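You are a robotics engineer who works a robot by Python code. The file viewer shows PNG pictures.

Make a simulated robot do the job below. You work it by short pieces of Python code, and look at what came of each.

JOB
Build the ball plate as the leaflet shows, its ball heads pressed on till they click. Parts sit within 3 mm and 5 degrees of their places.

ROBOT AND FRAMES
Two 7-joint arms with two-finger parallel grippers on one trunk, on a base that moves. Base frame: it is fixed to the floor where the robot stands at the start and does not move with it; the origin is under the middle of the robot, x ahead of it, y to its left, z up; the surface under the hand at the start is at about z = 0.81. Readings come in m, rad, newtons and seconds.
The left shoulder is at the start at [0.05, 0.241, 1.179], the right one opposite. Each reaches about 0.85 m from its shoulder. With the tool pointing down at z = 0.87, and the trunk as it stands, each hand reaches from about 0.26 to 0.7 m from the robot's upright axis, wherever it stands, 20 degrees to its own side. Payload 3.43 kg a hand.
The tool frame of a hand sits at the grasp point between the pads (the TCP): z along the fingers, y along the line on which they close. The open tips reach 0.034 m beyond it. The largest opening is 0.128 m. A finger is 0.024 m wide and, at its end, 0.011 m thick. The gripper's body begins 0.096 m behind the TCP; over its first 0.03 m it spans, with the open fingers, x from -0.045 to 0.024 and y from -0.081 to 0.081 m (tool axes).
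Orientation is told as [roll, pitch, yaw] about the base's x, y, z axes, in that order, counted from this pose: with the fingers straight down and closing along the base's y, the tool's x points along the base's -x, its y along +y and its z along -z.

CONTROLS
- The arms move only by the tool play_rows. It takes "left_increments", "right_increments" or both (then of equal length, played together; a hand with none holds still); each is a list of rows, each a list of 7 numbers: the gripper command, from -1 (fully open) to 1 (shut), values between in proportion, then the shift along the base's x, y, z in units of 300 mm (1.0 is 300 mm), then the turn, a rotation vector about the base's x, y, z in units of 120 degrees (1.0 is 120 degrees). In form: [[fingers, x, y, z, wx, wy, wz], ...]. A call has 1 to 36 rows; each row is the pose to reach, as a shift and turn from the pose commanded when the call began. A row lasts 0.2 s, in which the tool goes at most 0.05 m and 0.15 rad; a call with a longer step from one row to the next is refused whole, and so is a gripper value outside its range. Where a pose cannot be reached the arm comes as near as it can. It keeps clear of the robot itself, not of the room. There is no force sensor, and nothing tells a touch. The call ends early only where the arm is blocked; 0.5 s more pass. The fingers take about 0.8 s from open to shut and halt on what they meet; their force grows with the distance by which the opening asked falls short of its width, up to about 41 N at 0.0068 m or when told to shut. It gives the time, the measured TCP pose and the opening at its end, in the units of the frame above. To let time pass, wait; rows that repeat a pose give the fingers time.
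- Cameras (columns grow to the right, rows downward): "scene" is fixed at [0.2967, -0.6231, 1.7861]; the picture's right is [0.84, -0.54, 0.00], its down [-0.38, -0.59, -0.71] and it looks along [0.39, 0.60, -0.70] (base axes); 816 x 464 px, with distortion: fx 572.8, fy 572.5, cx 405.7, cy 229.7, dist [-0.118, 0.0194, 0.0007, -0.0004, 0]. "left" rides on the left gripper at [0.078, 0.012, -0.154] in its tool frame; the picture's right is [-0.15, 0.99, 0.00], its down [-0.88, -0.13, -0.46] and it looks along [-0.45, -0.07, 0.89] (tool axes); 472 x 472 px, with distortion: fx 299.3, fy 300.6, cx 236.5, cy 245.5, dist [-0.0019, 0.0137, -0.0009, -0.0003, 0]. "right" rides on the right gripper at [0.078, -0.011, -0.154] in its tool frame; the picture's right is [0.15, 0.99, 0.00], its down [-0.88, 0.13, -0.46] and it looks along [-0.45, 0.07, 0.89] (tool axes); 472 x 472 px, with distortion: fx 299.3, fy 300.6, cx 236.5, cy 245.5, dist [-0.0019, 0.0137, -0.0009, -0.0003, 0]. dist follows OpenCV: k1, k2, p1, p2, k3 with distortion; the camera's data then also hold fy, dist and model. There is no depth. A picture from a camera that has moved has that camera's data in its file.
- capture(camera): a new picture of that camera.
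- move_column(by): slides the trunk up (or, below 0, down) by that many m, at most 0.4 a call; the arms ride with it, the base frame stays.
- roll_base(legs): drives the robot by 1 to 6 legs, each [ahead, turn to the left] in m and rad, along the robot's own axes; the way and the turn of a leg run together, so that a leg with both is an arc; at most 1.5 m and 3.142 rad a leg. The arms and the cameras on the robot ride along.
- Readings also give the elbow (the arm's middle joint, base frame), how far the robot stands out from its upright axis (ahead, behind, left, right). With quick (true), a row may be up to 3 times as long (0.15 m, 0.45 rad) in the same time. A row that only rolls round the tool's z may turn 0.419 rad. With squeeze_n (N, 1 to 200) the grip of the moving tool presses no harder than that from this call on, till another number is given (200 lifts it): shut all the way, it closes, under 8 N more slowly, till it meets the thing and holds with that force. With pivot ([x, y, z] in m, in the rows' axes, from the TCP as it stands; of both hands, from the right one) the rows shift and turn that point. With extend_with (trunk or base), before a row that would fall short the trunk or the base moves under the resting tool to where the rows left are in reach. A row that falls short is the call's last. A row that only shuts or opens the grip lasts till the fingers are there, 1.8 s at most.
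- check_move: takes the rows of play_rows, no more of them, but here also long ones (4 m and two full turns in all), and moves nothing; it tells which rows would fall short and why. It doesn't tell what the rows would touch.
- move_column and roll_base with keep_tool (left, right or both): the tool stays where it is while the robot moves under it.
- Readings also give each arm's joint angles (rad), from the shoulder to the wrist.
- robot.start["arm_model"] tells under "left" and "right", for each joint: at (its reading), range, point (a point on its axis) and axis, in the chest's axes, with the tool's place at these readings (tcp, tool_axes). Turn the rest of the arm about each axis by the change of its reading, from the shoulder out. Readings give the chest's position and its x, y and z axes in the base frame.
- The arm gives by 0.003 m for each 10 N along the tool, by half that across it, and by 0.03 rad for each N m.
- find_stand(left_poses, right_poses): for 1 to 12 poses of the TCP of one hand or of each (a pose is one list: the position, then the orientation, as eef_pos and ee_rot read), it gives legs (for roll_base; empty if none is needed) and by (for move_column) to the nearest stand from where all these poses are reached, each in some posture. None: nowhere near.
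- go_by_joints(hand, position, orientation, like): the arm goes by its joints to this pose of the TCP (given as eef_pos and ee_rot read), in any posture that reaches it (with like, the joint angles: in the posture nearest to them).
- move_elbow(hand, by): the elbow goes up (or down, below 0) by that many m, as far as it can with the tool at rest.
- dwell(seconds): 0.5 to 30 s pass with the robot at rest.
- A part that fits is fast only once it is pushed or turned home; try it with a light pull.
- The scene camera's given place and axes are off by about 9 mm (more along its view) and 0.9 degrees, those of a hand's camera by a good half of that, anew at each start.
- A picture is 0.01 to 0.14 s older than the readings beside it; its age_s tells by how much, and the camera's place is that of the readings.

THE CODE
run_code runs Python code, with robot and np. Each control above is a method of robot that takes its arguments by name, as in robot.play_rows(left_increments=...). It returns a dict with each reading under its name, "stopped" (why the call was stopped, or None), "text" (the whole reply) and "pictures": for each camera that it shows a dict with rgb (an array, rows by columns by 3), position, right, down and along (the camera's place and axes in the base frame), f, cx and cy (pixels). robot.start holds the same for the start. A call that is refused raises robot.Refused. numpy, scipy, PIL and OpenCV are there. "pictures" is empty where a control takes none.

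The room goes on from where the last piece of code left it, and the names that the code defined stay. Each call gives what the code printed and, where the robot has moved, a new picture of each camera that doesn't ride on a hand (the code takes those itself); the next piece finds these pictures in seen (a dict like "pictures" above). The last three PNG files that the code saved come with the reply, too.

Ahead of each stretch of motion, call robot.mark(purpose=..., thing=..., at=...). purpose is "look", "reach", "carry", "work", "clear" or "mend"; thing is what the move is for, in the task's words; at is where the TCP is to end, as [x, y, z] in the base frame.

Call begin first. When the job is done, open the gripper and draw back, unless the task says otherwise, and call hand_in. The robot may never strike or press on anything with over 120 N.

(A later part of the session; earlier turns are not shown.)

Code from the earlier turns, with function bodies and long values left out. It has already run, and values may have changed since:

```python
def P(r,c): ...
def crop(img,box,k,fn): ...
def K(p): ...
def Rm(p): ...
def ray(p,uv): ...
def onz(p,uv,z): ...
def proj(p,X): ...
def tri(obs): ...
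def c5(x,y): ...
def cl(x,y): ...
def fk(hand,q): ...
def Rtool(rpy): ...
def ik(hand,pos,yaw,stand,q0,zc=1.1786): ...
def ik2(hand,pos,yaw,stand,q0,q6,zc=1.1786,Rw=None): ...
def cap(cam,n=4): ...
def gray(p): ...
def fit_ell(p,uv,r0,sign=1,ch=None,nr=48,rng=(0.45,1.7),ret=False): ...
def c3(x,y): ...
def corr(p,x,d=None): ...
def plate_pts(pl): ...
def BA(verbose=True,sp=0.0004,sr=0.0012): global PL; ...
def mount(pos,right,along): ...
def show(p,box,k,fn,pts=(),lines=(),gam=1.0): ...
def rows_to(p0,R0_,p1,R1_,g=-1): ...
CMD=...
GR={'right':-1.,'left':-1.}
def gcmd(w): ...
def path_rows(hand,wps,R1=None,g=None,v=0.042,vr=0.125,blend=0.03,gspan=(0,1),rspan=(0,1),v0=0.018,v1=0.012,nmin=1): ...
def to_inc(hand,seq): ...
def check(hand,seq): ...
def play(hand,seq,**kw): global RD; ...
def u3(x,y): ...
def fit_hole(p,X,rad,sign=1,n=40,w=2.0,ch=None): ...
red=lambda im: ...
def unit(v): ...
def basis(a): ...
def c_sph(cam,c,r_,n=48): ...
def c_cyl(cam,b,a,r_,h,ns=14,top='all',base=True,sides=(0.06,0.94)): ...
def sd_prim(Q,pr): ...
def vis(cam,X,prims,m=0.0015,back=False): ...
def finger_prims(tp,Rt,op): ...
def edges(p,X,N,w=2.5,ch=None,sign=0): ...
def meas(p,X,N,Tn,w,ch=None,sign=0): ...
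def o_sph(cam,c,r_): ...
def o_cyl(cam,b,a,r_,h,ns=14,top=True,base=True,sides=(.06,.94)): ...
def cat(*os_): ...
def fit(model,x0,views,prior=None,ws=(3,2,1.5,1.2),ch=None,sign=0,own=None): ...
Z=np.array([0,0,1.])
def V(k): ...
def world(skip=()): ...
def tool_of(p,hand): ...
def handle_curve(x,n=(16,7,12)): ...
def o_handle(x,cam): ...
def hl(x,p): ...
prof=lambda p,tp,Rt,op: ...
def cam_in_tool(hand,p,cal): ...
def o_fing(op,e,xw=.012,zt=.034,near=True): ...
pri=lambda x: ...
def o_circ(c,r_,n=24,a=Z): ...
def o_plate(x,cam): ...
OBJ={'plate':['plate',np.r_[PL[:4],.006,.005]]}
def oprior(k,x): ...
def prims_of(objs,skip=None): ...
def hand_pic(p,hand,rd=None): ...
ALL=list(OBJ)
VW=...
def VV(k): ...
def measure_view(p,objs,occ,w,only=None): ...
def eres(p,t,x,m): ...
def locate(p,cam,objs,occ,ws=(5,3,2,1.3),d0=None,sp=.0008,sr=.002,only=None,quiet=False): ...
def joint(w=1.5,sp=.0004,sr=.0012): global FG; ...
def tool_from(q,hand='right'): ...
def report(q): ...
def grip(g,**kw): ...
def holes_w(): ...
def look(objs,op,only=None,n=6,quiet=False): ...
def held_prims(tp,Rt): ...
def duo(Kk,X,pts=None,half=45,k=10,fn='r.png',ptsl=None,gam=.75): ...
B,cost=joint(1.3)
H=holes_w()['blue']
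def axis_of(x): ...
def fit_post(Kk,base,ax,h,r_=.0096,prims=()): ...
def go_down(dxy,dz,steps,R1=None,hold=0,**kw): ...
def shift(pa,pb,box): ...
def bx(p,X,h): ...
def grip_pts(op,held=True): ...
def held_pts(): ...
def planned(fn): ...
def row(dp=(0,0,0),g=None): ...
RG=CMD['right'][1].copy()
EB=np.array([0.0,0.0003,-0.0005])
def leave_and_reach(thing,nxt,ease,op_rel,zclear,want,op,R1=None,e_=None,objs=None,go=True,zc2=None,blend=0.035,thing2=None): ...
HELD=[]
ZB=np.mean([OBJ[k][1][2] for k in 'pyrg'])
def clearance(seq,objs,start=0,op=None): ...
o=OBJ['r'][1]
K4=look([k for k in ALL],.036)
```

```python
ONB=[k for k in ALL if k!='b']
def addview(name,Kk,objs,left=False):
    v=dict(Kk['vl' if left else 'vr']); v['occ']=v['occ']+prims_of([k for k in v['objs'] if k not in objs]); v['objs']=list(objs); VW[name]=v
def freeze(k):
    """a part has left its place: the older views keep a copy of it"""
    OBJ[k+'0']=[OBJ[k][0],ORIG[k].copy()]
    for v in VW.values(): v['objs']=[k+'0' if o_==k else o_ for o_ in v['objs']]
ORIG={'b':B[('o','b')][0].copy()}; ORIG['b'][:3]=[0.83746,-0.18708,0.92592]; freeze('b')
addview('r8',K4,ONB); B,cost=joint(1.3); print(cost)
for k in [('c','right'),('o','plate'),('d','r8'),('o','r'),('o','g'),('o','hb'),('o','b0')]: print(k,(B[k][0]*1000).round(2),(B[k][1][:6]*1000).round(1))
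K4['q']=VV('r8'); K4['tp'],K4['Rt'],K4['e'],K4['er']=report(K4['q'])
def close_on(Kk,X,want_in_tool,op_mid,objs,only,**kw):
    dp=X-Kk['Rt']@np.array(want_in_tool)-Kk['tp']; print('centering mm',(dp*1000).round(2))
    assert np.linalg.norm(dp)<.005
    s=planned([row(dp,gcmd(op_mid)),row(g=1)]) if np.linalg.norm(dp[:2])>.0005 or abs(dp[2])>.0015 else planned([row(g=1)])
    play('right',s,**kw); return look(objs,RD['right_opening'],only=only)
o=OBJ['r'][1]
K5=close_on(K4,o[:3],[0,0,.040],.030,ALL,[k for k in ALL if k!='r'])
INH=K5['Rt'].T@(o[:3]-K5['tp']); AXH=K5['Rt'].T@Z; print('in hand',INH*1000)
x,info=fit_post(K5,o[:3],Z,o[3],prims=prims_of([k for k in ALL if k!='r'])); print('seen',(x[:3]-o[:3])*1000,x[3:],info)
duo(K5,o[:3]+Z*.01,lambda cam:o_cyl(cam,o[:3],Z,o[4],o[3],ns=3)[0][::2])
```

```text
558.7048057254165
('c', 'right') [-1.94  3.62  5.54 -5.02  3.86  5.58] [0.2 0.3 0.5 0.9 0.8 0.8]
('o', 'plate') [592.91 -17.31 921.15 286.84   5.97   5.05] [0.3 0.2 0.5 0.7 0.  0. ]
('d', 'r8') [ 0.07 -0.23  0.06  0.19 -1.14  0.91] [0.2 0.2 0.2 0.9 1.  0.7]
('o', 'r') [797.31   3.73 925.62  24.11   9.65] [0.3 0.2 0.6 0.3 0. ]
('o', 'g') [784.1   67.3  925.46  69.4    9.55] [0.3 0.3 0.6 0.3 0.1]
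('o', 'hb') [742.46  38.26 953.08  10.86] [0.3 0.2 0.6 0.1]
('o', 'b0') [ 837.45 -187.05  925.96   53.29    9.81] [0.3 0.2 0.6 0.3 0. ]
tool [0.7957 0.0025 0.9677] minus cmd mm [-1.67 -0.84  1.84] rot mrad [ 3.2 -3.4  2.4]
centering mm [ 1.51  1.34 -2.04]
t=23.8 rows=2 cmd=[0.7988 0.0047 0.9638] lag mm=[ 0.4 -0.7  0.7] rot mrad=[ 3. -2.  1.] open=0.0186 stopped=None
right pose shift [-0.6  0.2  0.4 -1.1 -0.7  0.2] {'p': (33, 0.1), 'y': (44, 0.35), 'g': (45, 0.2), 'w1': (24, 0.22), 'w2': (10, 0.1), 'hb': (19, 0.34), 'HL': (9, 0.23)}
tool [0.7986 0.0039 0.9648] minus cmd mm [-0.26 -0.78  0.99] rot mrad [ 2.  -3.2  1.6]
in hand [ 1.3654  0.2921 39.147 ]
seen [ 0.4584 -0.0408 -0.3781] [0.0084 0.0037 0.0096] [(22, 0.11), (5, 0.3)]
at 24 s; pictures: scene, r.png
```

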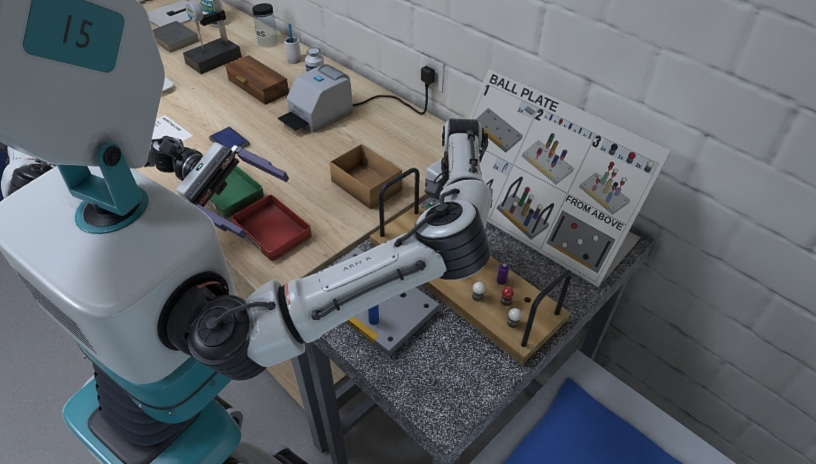

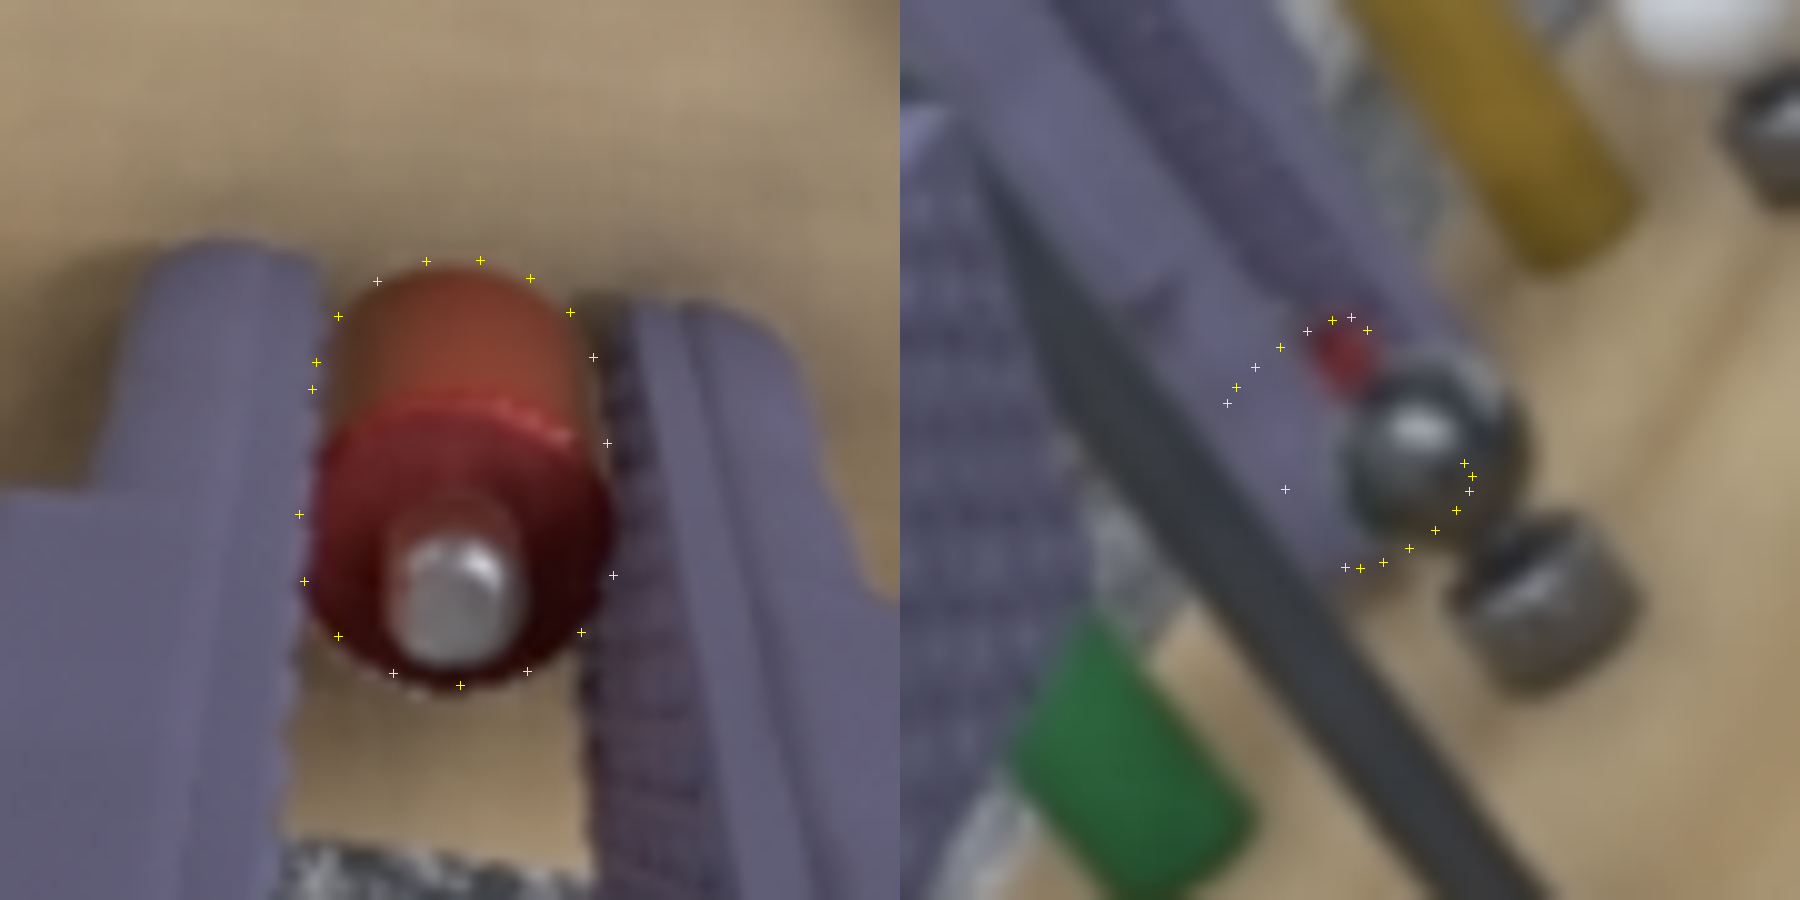

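```python
def take(k):
    ORIG[k]=OBJ[k][1].copy(); freeze(k)
EP=np.array([-0.0003,-0.0006,0.0005])
def carry(thing,Hh,hover,zclear,Kk,objs,R1=None,e_=None,go=True,via=None,blend=.04,zc2=None,v0=.008,final=0):
    p0=CMD['right'][0]; R1=CMD['right'][1] if R1 is None else R1; Ract=R1@CMD['right'][1].T@Kk['Rt']
    hov=Hh+Z*hover-Ract@INH-(EP if e_ is None else e_)
    seq=path_rows('right',[[p0[0],p0[1],zclear]]+(via or [])+[[hov[0],hov[1],zc2 or zclear],hov],R1,blend=blend,v0=v0,v1=.006,rspan=(.2,.8))
    print('clearance',clearance(seq,objs,op=RD['right_opening']),check('right',seq))
    if go: robot.mark(purpose="carry",thing=thing,at=list(map(float,hov-Z*hover))); play('right',seq)
def hover_post(k,Hh,objs):
    Kk=look(objs,RD['right_opening']); base=Kk['tp']+Kk['Rt']@INH; print('by grip: base-hole',((base-Hh)*1000).round(2),'axis',Kk['Rt']@AXH)
    x,info=fit_post(Kk,base,Kk['Rt']@AXH,OBJ[k][1][3],prims=prims_of(objs)); print('seen: base-hole',((x[:3]-Hh)*1000).round(2),x[3:],info)
    xp,info,_=fit(lambda y,cam:o_cyl(cam,y[:3],Z,y[3],.012,ns=6,top=False,sides=(.2,.7)),np.r_[x[:3]-Z*.013,.0057],[(Kk['ql'],prims_of(objs))],prior=lambda y:np.r_[(y[:3]-(x[:3]-Z*.013))/[.001,.001,.002],(y[3]-.0057)/.0002],ws=(1.5,1.2)); print('pin',((xp[:3]-Hh)*1000).round(2),xp[3],info)
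    duo(Kk,base,lambda cam:np.r_[o_cyl(cam,x[:3],axis_of(x),.0096,OBJ[k][1][3],ns=3)[0][::2],o_circ(Hh,.006,8)[0]])
    Kk['base']=base; Kk['seen']=x[:3]; Kk['pin']=xp[:3]; return Kk
INH=K5['Rt'].T@(np.r_[x[:2],o[2]]-K5['tp']); print(INH)
take('r'); HELD=[('c',INH-AXH*.013,AXH,.0097,.013+.034)]; rest=[k for k in ALL if k!='r']
H=holes_w()['red']
carry("red post",H,.020,1.04,K5,rest)
K6=hover_post('r',H,rest)
```

```text
[0.0009 0.0002 0.0391]
clearance {} every row is in reach
t=27.0 rows=14 cmd=[0.5429 0.0153 0.9798] lag mm=[-0.3 -1.   1.8] rot mrad=[ 4. -4.  1.] open=0.0186 stopped=None
right pose shift [-0.3  1.   0.2 -4.  -1.  -0.9] {'plate': (57, 0.39), 'b': (45, 0.21)}
tool [0.5427 0.0145 0.9819] minus cmd mm [-0.16 -0.8   2.08] rot mrad [-0.1 -4.1  1.7]
by grip: base-hole [ 0.18 -0.28 21.58] axis [-0.0009  0.0021  1.    ]
seen: base-hole [-0.01 -0.81 21.73] [0.0022 0.0177 0.0099] [(19, 0.11), (0, None)]
pin [ 0.   -0.77  8.36] 0.004938411151815269 [(22, 0.14)]
at 27 s; pictures: scene, r.png
```

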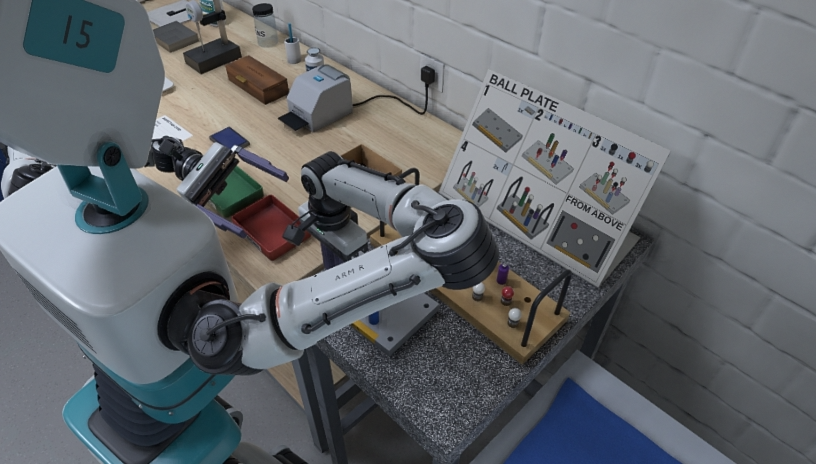

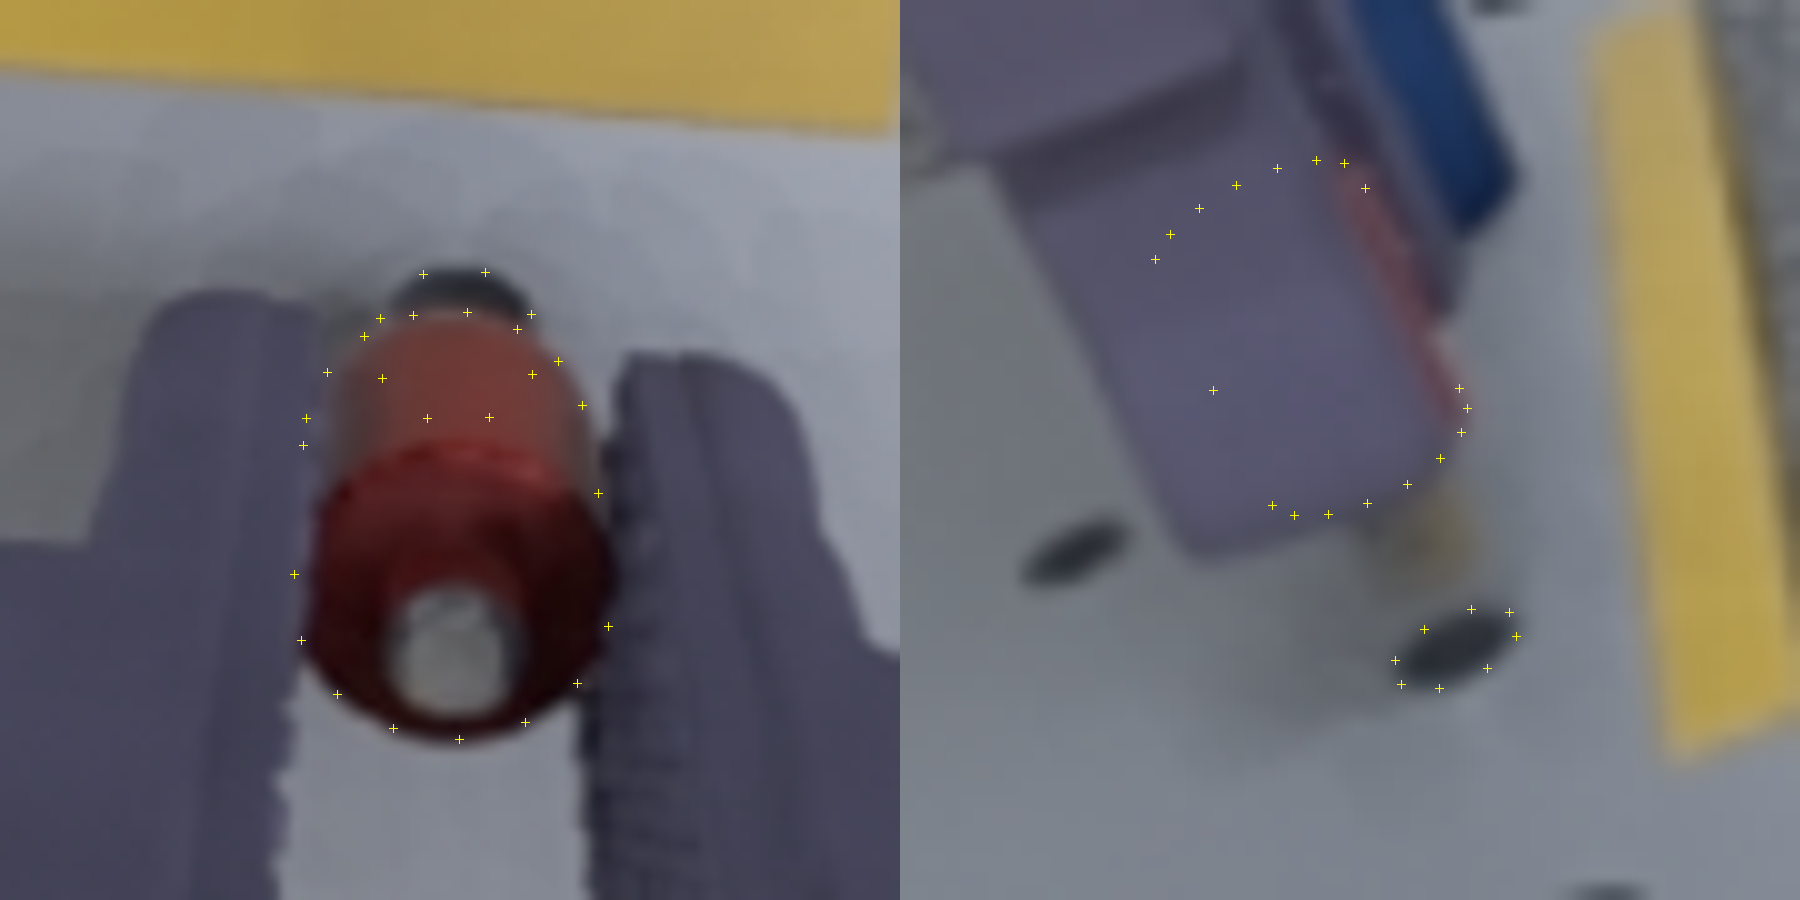

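```python
def insert_post(k,thing,Kk,Hh,dxy,objs,over=.003):
    dz=Kk['base'][2]-Hh[2]-.0009
    robot.mark(purpose="carry",thing=thing,at=list(map(float,Kk['tp']+[dxy[0],dxy[1],-dz])))
    go_down(dxy,dz+over,[3,4,5,5,4,3])
    K_=look(objs,RD['right_opening']); base=K_['tp']+K_['Rt']@INH; print('by grip: base-hole',((base-Hh)*1000).round(2))
    duo(K_,base,lambda cam:o_cyl(cam,Hh,Z,.0096,OBJ[k][1][3],ns=3)[0][::2]); return K_
K7=insert_post('r',"red post",K6,H,[-.0001,.0004],rest)
```

```text
t=28.5 rows=6 cmd=[0.5428 0.0157 0.9561] lag mm=[ 0.6 -1.5  4.3] rot mrad=[ 2. -5.  2.] open=0.0186 stopped=None
right pose shift [ -2.5   2.4  -0.5  -5.9 -10.9  -3.3] {'plate': (40, 0.3), 'b': (45, 0.2)}
tool [0.5418 0.0149 0.9602] minus cmd mm [-0.97 -0.8   4.05] rot mrad [ -4.4 -15.4  -0.8]
by grip: base-hole [-0.29 -0.05 -0.13]
at 28 s; pictures: scene, r.png
```

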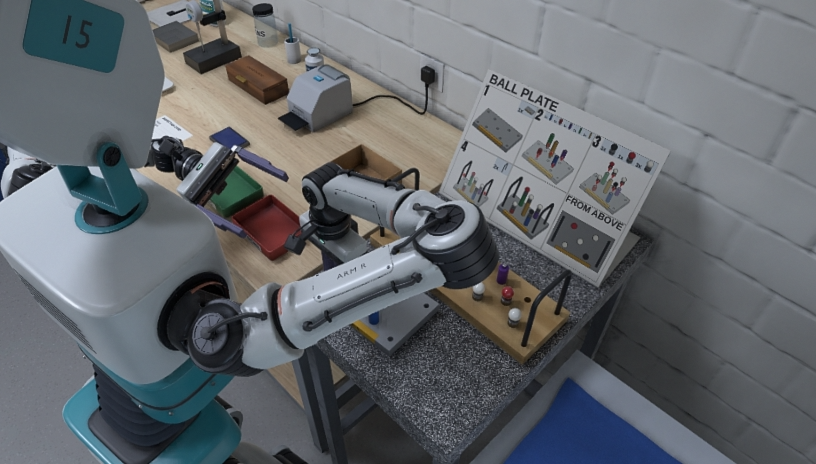

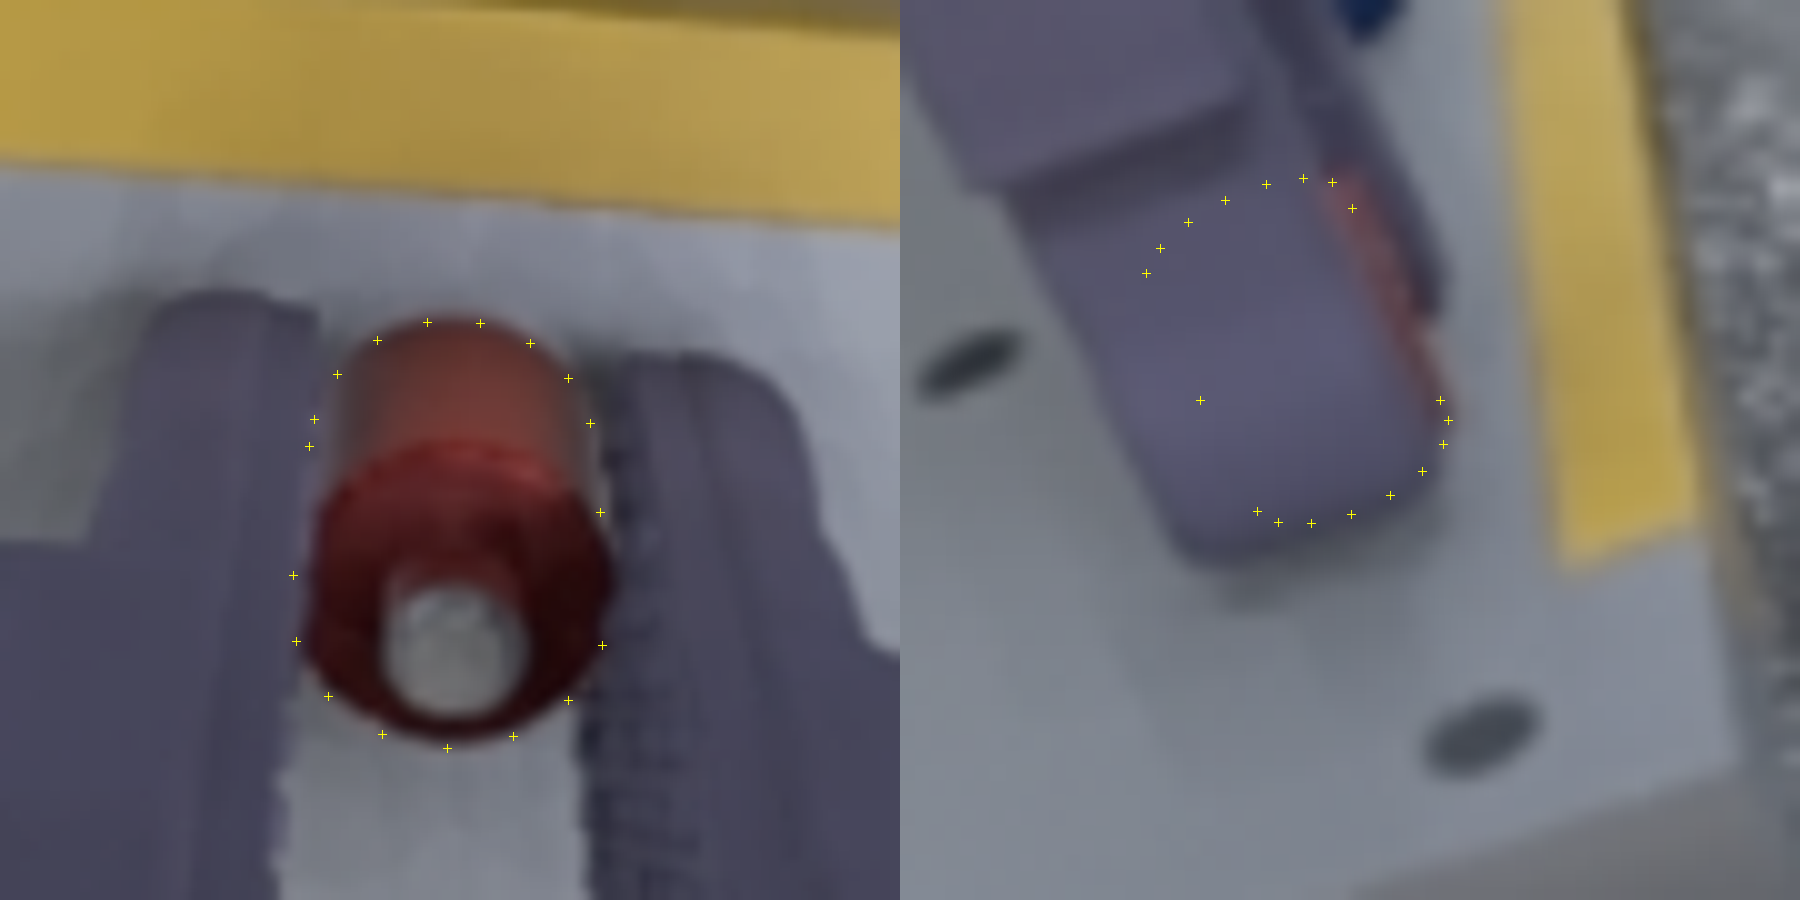

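```python
OBJ['r'][1][:3]=H+Z*.0004; OBJ['b'][1][2]=H[2]+.0004; HELD=[]
addview('r9',K6,['plate','b']); addview('l9',K4,['plate','b'],left=True); addview('r10',K7,['plate','b'])
VW['r10']['d']=np.zeros(6)
B,cost=joint(1.5); print(cost)
for k in [('c','right'),('o','plate'),('d','r9'),('d','r10'),('o','b')]: print(k,(B[k][0]*1000).round(2),(B[k][1][:6]*1000).round(1))
print(OBJ['b'][1][:3]-holes_w()['blue'])
report(VV('r10'))
EB=np.array([-0.0005,-0.0003,0.0008])
o=OBJ['p'][1]
leave_and_reach("red post","purple post",.003,.036,1.045,np.array([o[0],o[1],ZB+.010+.034]),.036,zc2=1.065,go=False)
```

```text
670.0348115049867
('c', 'right') [-1.81  3.67  5.39 -5.06  3.17  5.46] [0.2 0.3 0.5 0.7 0.8 0.7]
('o', 'plate') [593.02 -17.45 921.05 286.83   5.99   5.1 ] [0.2 0.2 0.5 0.7 0.  0. ]
('d', 'r9') [-0.01 -0.06  0.21 -0.48  0.19  0.11] [0.2 0.2 0.2 0.8 0.9 0.6]
('d', 'r10') [-0.46  0.41  0.54  0.56 -0.03 -0.01] [0.2 0.2 0.2 0.9 1.  0.6]
('o', 'b') [567.05 -72.01 921.32  54.48   9.62] [0.3 0.2 0.6 0.3 0. ]
[-0.0003 -0.0001  0.0003]
tool [0.5422 0.0141 0.9606] minus cmd mm [-0.63 -1.6   4.49] rot mrad [ 2.1 -4.5  2.5]
clearance {'p': 8.1, 'y': 13.8, 'r': 7.6, 'hr': 13.2} every row is in reach
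at 28 s; pictures: scene
```

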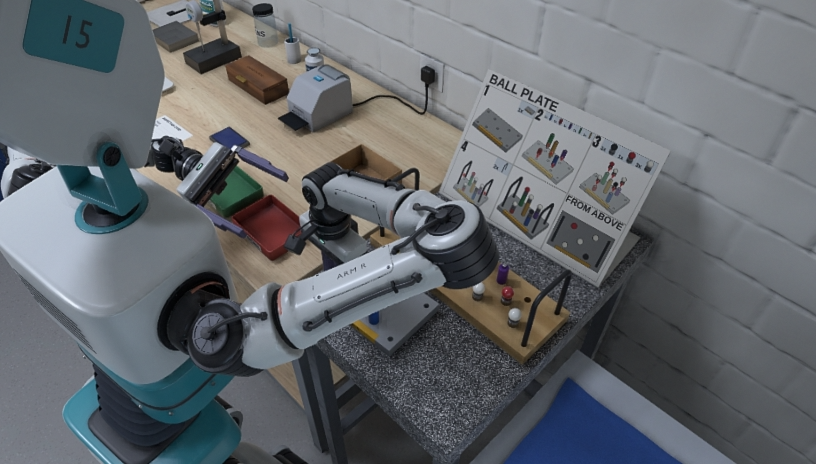

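```python
def look(objs,op,only=None,n=6,quiet=False):
    pr=hand_pic(cap('right',n),'right',RD); pl=hand_pic(cap('left',n),'left',RD)
    oc=finger_prims(*pr['tool'],op)+held_prims(*pr['tool'])
    q,d=locate(pr,'right',objs,oc,only=only,quiet=quiet,sp=.0004,sr=.0007,ws=(4,2.5,1.5,1.3)); tp,Rt,e,er=report(q)
    ocl=VW['l3']['occ']+finger_prims(tp,Rt,op)+held_prims(tp,Rt)
    ql,dl=locate(pl,'left',objs,ocl,only=only,d0=VW['l3']['d'],sp=.0005,sr=.0015,quiet=True,ws=(3,2,1.3))
    return dict(q=q,ql=ql,tp=tp,Rt=Rt,e=e,er=er,vr=dict(p=pr,cam='right',objs=list(objs),occ=oc,d=d),vl=dict(p=pl,cam='left',objs=list(objs),occ=ocl,d=dl),op=op)
def close_on(Kk,X,want_in_tool,op_mid,objs,only,tol=(.0018,.0005,.002),**kw):
    off=Kk['Rt'].T@(X-Kk['tp'])-want_in_tool; print('off in tool mm',(off*1000).round(2)); assert np.linalg.norm(off)<.005
    s=planned([row(Kk['Rt']@off,gcmd(op_mid)),row(g=1)]) if (np.abs(off)>tol).any() else planned([row(g=1)])
    play('right',s,**kw); return look(objs,RD['right_opening'],only=only)
def pick_post(k,zt):
    global INH,AXH
    o=OBJ[k][1]; Ka=look(ALL,.036); others=[j for j in ALL if j!=k]
    Kb=close_on(Ka,o[:3],np.array([0,0,zt+.034]),.030,ALL,others)
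    x,info=fit_post(Kb,o[:3],Z,o[3],prims=prims_of(others)); print('seen-known',((x[:3]-o[:3])*1000).round(2),x[3:],info)
    INH=Kb['Rt'].T@(np.r_[(x[:2]+o[:2])/2,o[2]]-Kb['tp']); AXH=Kb['Rt'].T@Z; print('in hand',INH*1000)
    duo(Kb,o[:3]+Z*.02,lambda cam:o_cyl(cam,o[:3],Z,o[4],o[3],ns=3)[0][::2],half=60,k=7); return Ka,Kb
leave_and_reach("red post","purple post",.003,.036,1.045,np.array([o[0],o[1],ZB+.012+.034]),.036,zc2=1.065)
Ka,Kb=pick_post('p',.012)
```

```text
clearance {'p': 8.1, 'y': 14.3, 'r': 7.6, 'hr': 13.1} every row is in reach
t=29.3 rows=2 cmd=[0.5428 0.0157 0.9591] lag mm=[ 0.8 -1.5  1.2] rot mrad=[6. 1. 2.] open=0.0363 stopped=None
t=32.7 rows=15 cmd=[ 0.8248 -0.1232  0.9705] lag mm=[-1.6 -0.5  2.3] rot mrad=[5. 3. 2.] open=0.0363 stopped=None
right pose shift [ 0.2 -0.2 -0.2 -0.3  0.2 -0.7] {'p': (46, 0.3), 'y': (28, 0.24), 'hr': (24, 0.6), 'w1': (24, 0.1), 'w2': (24, 0.15), 'w3': (24, 0.1), 'HR': (11, 0.1)}
tool [ 0.8237 -0.1244  0.9721] minus cmd mm [-1.13 -1.2   1.61] rot mrad [4.9 3.6 1.6]
off in tool mm [-0.97  0.75  0.76]
t=33.3 rows=2 cmd=[ 0.8256 -0.1223  0.9697] lag mm=[-2.3 -1.6  1.2] rot mrad=[5. 3. 2.] open=0.0186 stopped=None
right pose shift [ 0.5  0.2  0.3 -0.1  0.2 -0.9] {'y': (44, 0.24), 'hr': (24, 0.55), 'w1': (24, 0.15), 'w2': (24, 0.2), 'w3': (24, 0.15), 'HR': (10, 0.24)}
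tool [ 0.8244 -0.1233  0.9705] minus cmd mm [-1.16 -1.02  0.75] rot mrad [5.4 2.7 1.5]
seen-known [0.33 0.3  0.48] [-0.0179 -0.0039  0.01  ] [(22, 0.09), (12, 0.13)]
in hand [-0.1347 -0.0889 45.1435]
at 33 s; pictures: scene, r.png
```

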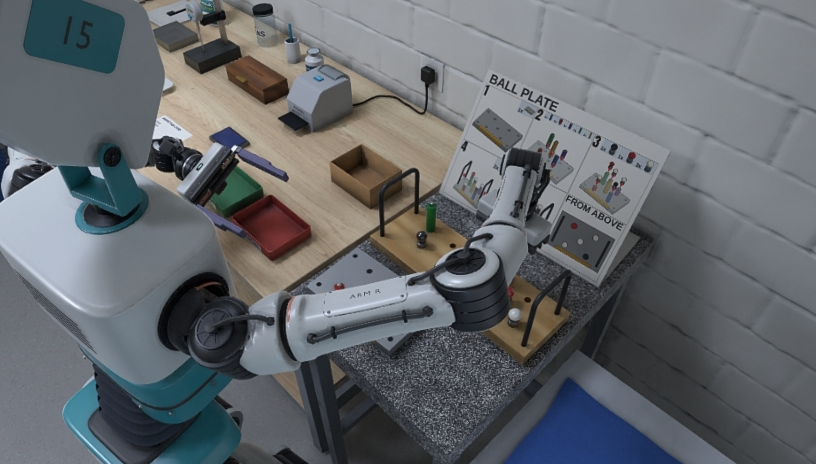

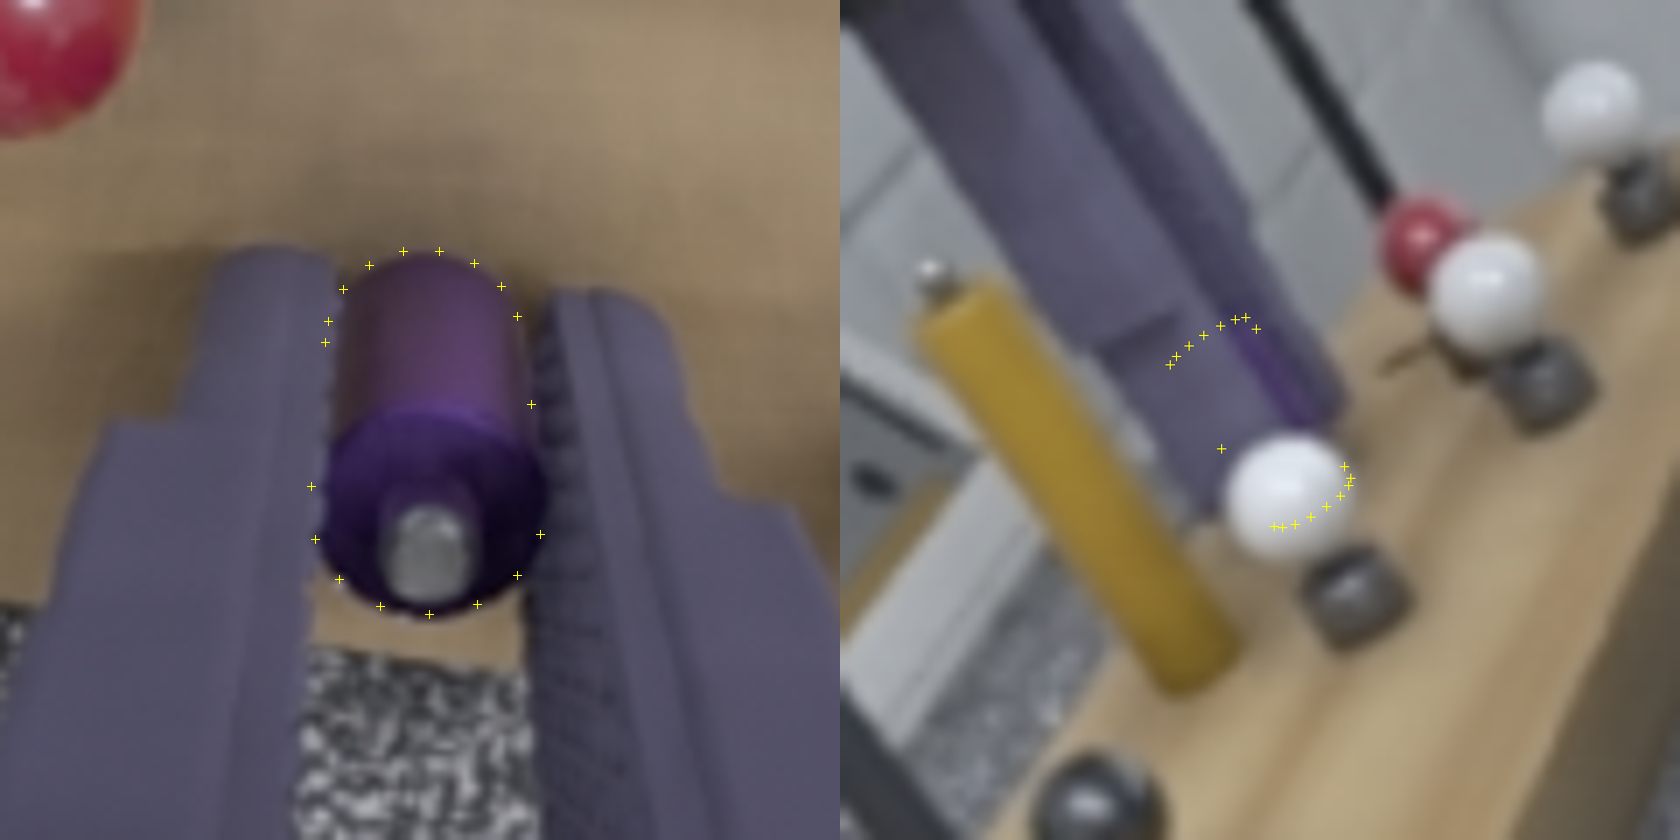

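```python
INH[1]=.0002
take('p'); HELD=[('c',INH-AXH*.013,AXH,.0097,.013+.049)]; rest=[k for k in ALL if k!='p']
H=holes_w()['purple']; EP=np.array([-0.0006,-0.001,0.0015])
carry("purple post",H,.020,1.045,Kb,rest)
Kh=hover_post('p',H,rest)
```

```text
clearance {'y': 18.2, 'hr': 18.7} every row is in reach
t=36.2 rows=12 cmd=[ 0.6447 -0.0485  0.9847] lag mm=[ 0.3 -0.5 -0.4] rot mrad=[6. 1. 2.] open=0.0186 stopped=None
right pose shift [ 1.1  0.2 -0.4 -0.8  0.7 -0.5] {'plate': (79, 0.39), 'b': (50, 0.61), 'r': (45, 0.5)}
tool [ 0.6459 -0.0487  0.9835] minus cmd mm [ 1.14 -0.16 -1.24] rot mrad [4.4 3.2 0.8]
by grip: base-hole [ 1.72  0.79 17.26] axis [0.0005 0.0009 1.    ]
seen: base-hole [ 1.71  0.21 18.1 ] [-0.0179  0.0075  0.01  ] [(23, 0.12), (31, 0.16)]
pin [1.65 0.27 3.58] 0.00537118747610126 [(25, 0.07)]
at 36 s; pictures: scene, r.png
```

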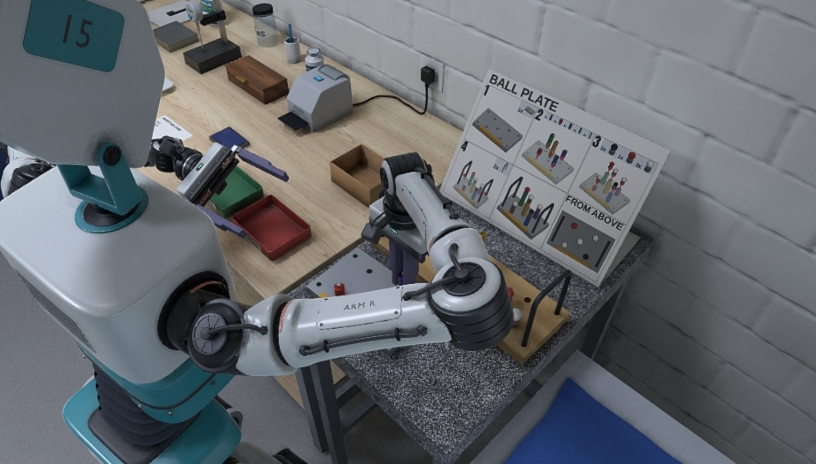

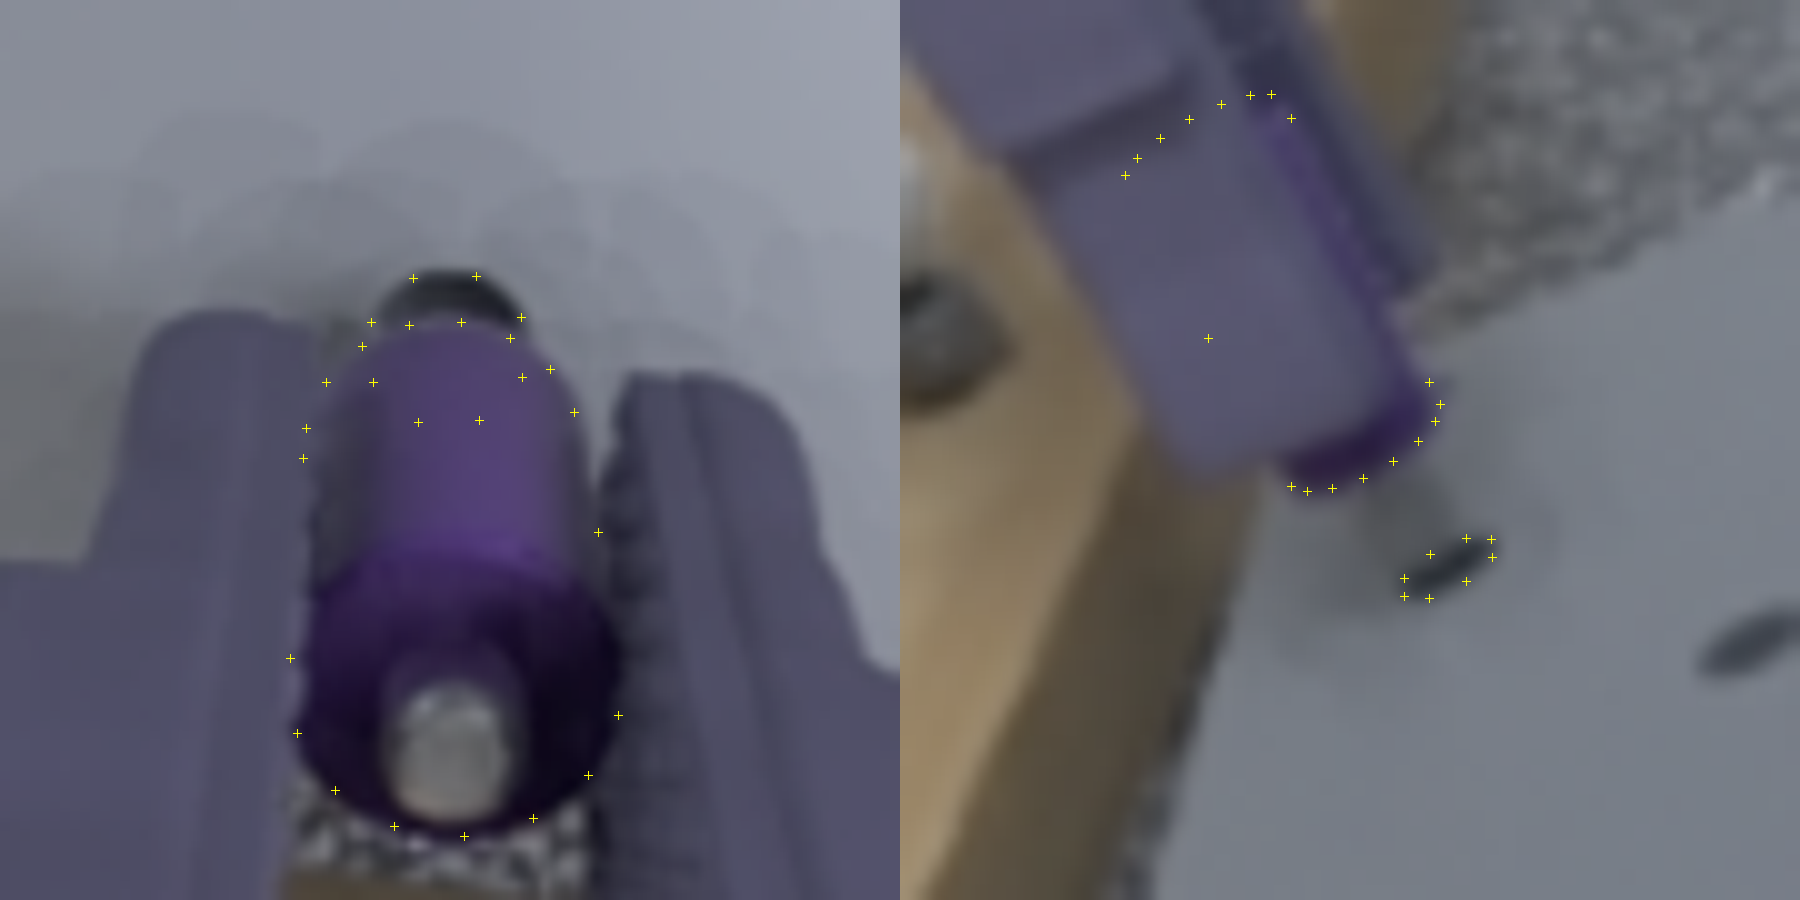

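```python
pz=cap('right',3); print('drift px',shift(Kh['q'],pz,bx(Kh['q'],holes_w()['green'],12)),pz['position']-Kh['vr']['p']['position'])
def insert_post(k,thing,Kk,Hh,dxy,objs,over=.003):
    dz=Kk['base'][2]-Hh[2]-.0005
    robot.mark(purpose="carry",thing=thing,at=list(map(float,Kk['tp']+[dxy[0],dxy[1],-dz])))
    go_down(dxy,dz+over,[1.5,3,4,5,4,3])
    K_=look(objs,RD['right_opening']); base=K_['tp']+K_['Rt']@INH; print('by grip: base-hole',((base-Hh)*1000).round(2))
    duo(K_,base,lambda cam:o_cyl(cam,Hh,Z,.0096,OBJ[k][1][3],ns=3)[0][::2]); return K_
Ki=insert_post('p',"purple post",Kh,H,[-.0015,-.0004],rest)
```

```text
drift px (array([-0.,  0.]), np.float64(0.22)) [ 0.      0.0004 -0.0003]
t=37.5 rows=6 cmd=[ 0.6432 -0.0489  0.9649] lag mm=[1.5 0.7 1.5] rot mrad=[4. 1. 2.] open=0.0186 stopped=None
right pose shift [ 0.3  0.7  0.  -3.9  0.3 -2.8] {'plate': (72, 0.4), 'b': (45, 0.3), 'r': (45, 0.47)}
tool [ 0.6439 -0.0485  0.9665] minus cmd mm [0.71 0.38 1.59] rot mrad [ 0.5  1.7 -0.2]
by grip: base-hole [-0.14  0.76  0.33]
at 38 s; pictures: scene, r.png
```

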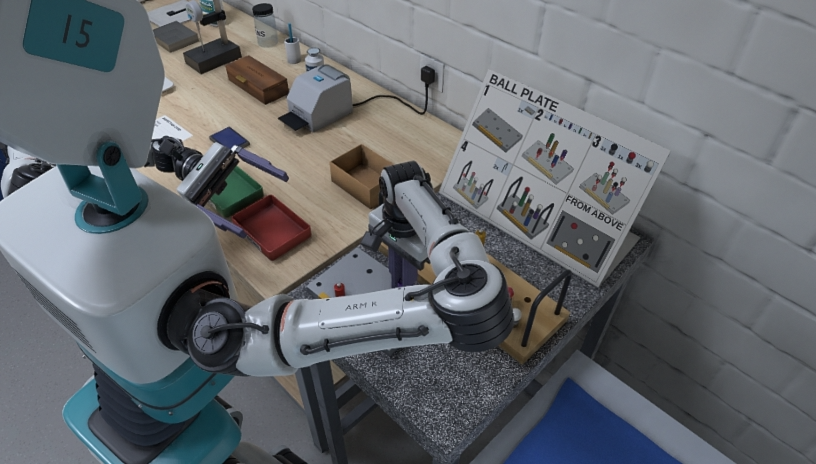

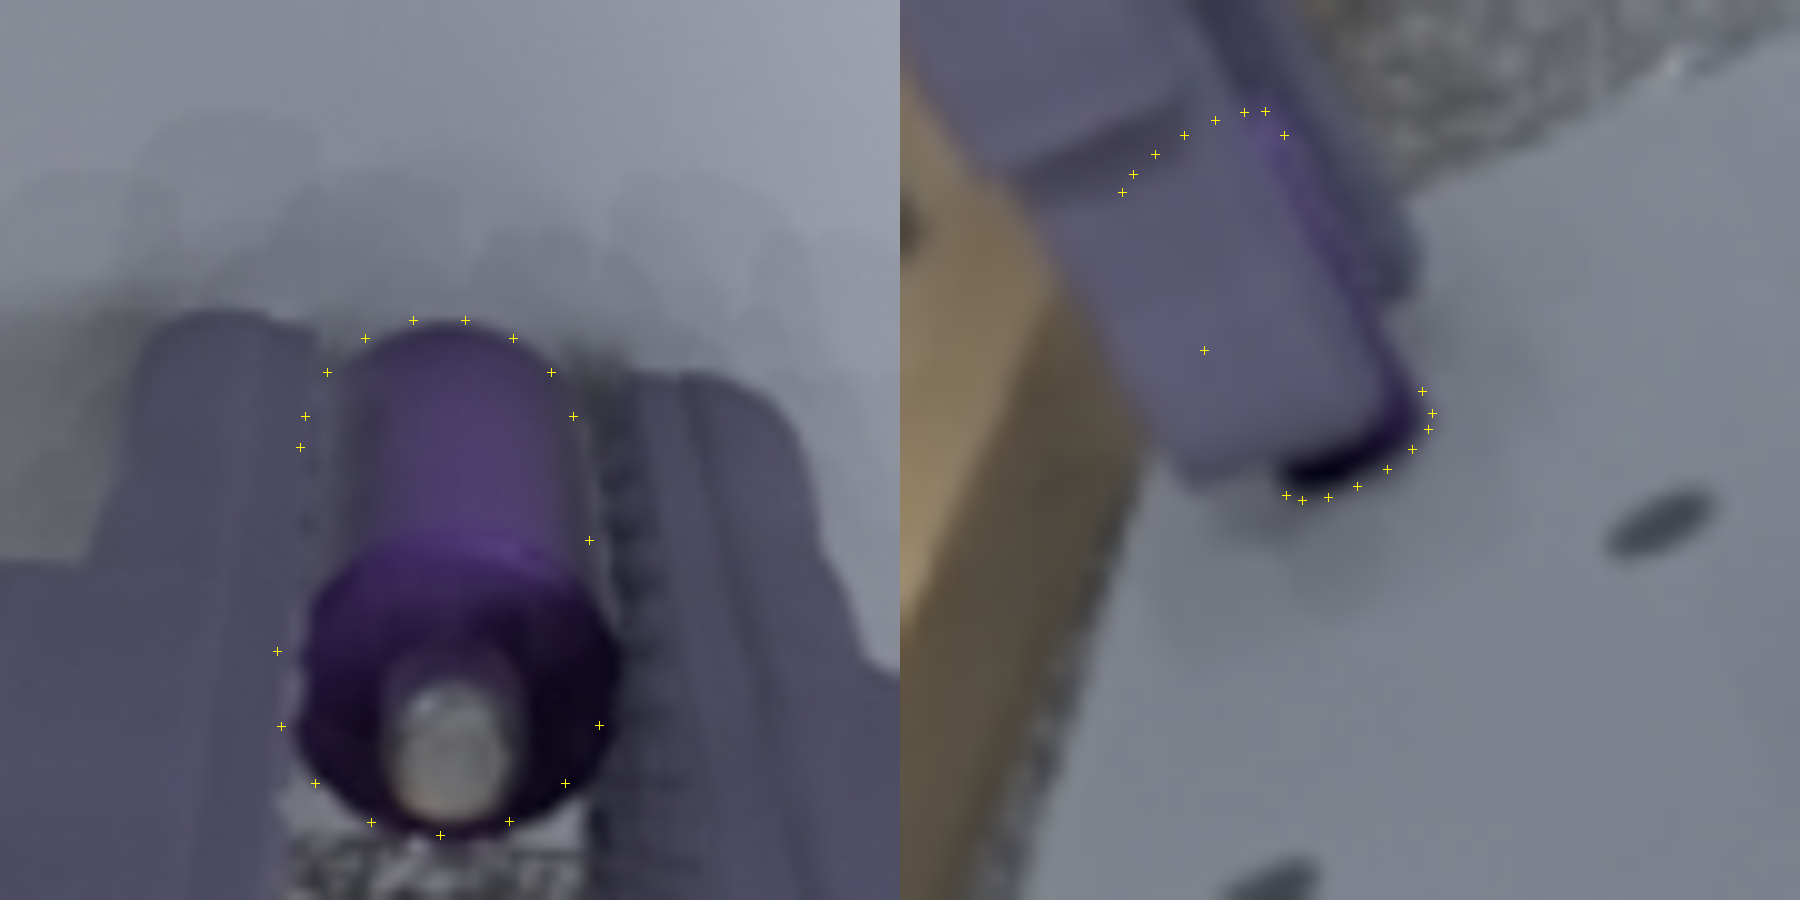

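```python
OBJ['p'][1][:3]=H+Z*.0004; HELD=[]
addview('r11',Kh,['plate','b','r']); addview('l11',Ka,['plate','b','r'],left=True); addview('r12',Ki,['plate','b','r'])
B,cost=joint(1.8); print(cost)
for k in [('c','right'),('o','plate'),('d','r11'),('d','r12'),('o','b'),('o','r')]: print(k,(B[k][0]*1000).round(2),(B[k][1][:6]*1000).round(1))
print(OBJ['b'][1][:3]-holes_w()['blue'],OBJ['r'][1][:3]-holes_w()['red'])
t_,R_,_,_=report(VV('r12')); print((t_+R_@INH-holes_w()['purple'])*1000)
EB=np.array([-0.0011,-0.0009,0.0012])
o=OBJ['g'][1]
leave_and_reach("purple post","green post",.002,.036,1.04,np.array([o[0],o[1],ZB+.028+.034]),.036,zc2=1.06,go=False)
```

```text
840.3937557438857
('c', 'right') [-1.65  3.85  5.31 -4.17  2.36  5.49] [0.1 0.2 0.5 0.6 0.6 0.7]
('o', 'plate') [592.82 -17.46 921.19 286.79   6.06   5.14] [0.2 0.2 0.5 0.7 0.  0. ]
('d', 'r11') [ 0.71 -0.07 -0.3  -0.07 -0.4   0.47] [0.2 0.2 0.2 0.7 0.8 0.5]
('d', 'r12') [ 0.03 -0.06 -0.13 -0.83 -0.16 -1.26] [0.2 0.2 0.2 0.7 0.8 0.5]
('o', 'b') [566.81 -71.99 921.75  54.15   9.77] [0.2 0.2 0.5 0.2 0. ]
('o', 'r') [541.41  14.09 921.85  23.89   9.83] [0.2 0.2 0.5 0.2 0. ]
[-0.0004 -0.0001  0.0006] [-0.0003 -0.0003  0.0007]
tool [ 0.6438 -0.0488  0.9665] minus cmd mm [0.52 0.14 1.57] rot mrad [3.6 1.2 1.3]
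[-0.1141  0.6697  0.166 ]
clearance {'p': 7.9, 'g': 7.7, 'HL': 12.6} every row is in reach
at 38 s; pictures: scene
```

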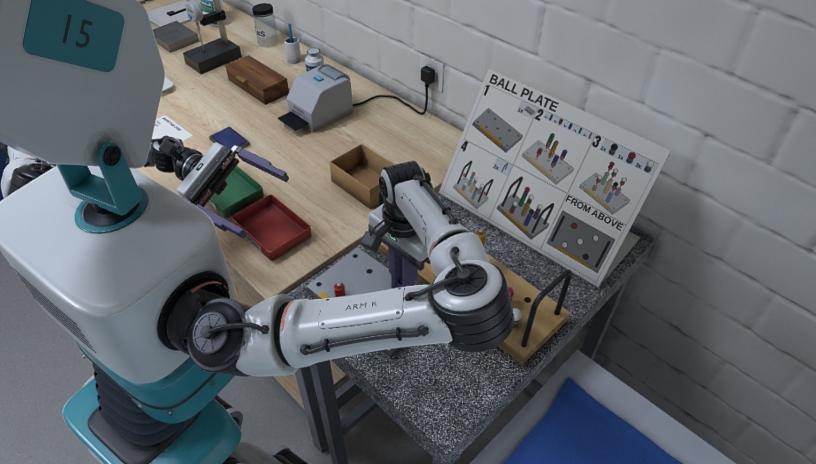

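```python
leave_and_reach("purple post","green post",.002,.036,1.04,np.array([o[0],o[1],ZB+.028+.034]),.036,zc2=1.06)
Ka,Kb=pick_post('g',.028)
```

```text
clearance {'p': 7.9, 'g': 7.7, 'HL': 12.6} every row is in reach
t=38.2 rows=2 cmd=[ 0.6432 -0.0489  0.9669] lag mm=[ 1.4  0.7 -0.6] rot mrad=[6. 1. 2.] open=0.0363 stopped=None
t=40.8 rows=11 cmd=[0.7852 0.0681 0.9861] lag mm=[-2.  -0.1  1.7] rot mrad=[4. 1. 2.] open=0.0363 stopped=None
right pose shift [ 0.6 -0.  -0.4 -0.4  0.  -3. ] {'y': (27, 0.12), 'g': (44, 0.28), 'w1': (24, 0.19), 'hb': (24, 0.19), 'HL': (21, 0.25)}
tool [0.7848 0.0674 0.9873] minus cmd mm [-0.46 -0.7   1.2 ] rot mrad [ 4.4  1.3 -0.1]
off in tool mm [ 0.6   0.01 -0.15]
t=41.8 rows=1 cmd=[0.7852 0.0681 0.9861] lag mm=[-2.   0.   1.7] rot mrad=[6. 1. 2.] open=0.0191 stopped=None
right pose shift [ 0.2 -0.1 -0.3 -0.  -0.7 -0.3] {'y': (27, 0.21), 'w1': (24, 0.18), 'hb': (24, 0.29), 'HL': (19, 0.27)}
tool [0.7843 0.0676 0.9874] minus cmd mm [-0.93 -0.48  1.32] rot mrad [5.9 0.7 2.7]
seen-known [-0.27  0.21  0.06] [0.0053 0.0038 0.0096] [(30, 0.12), (23, 0.1)]
in hand [ 0.3509 -0.2524 61.964 ]
at 42 s; pictures: scene, r.png
```

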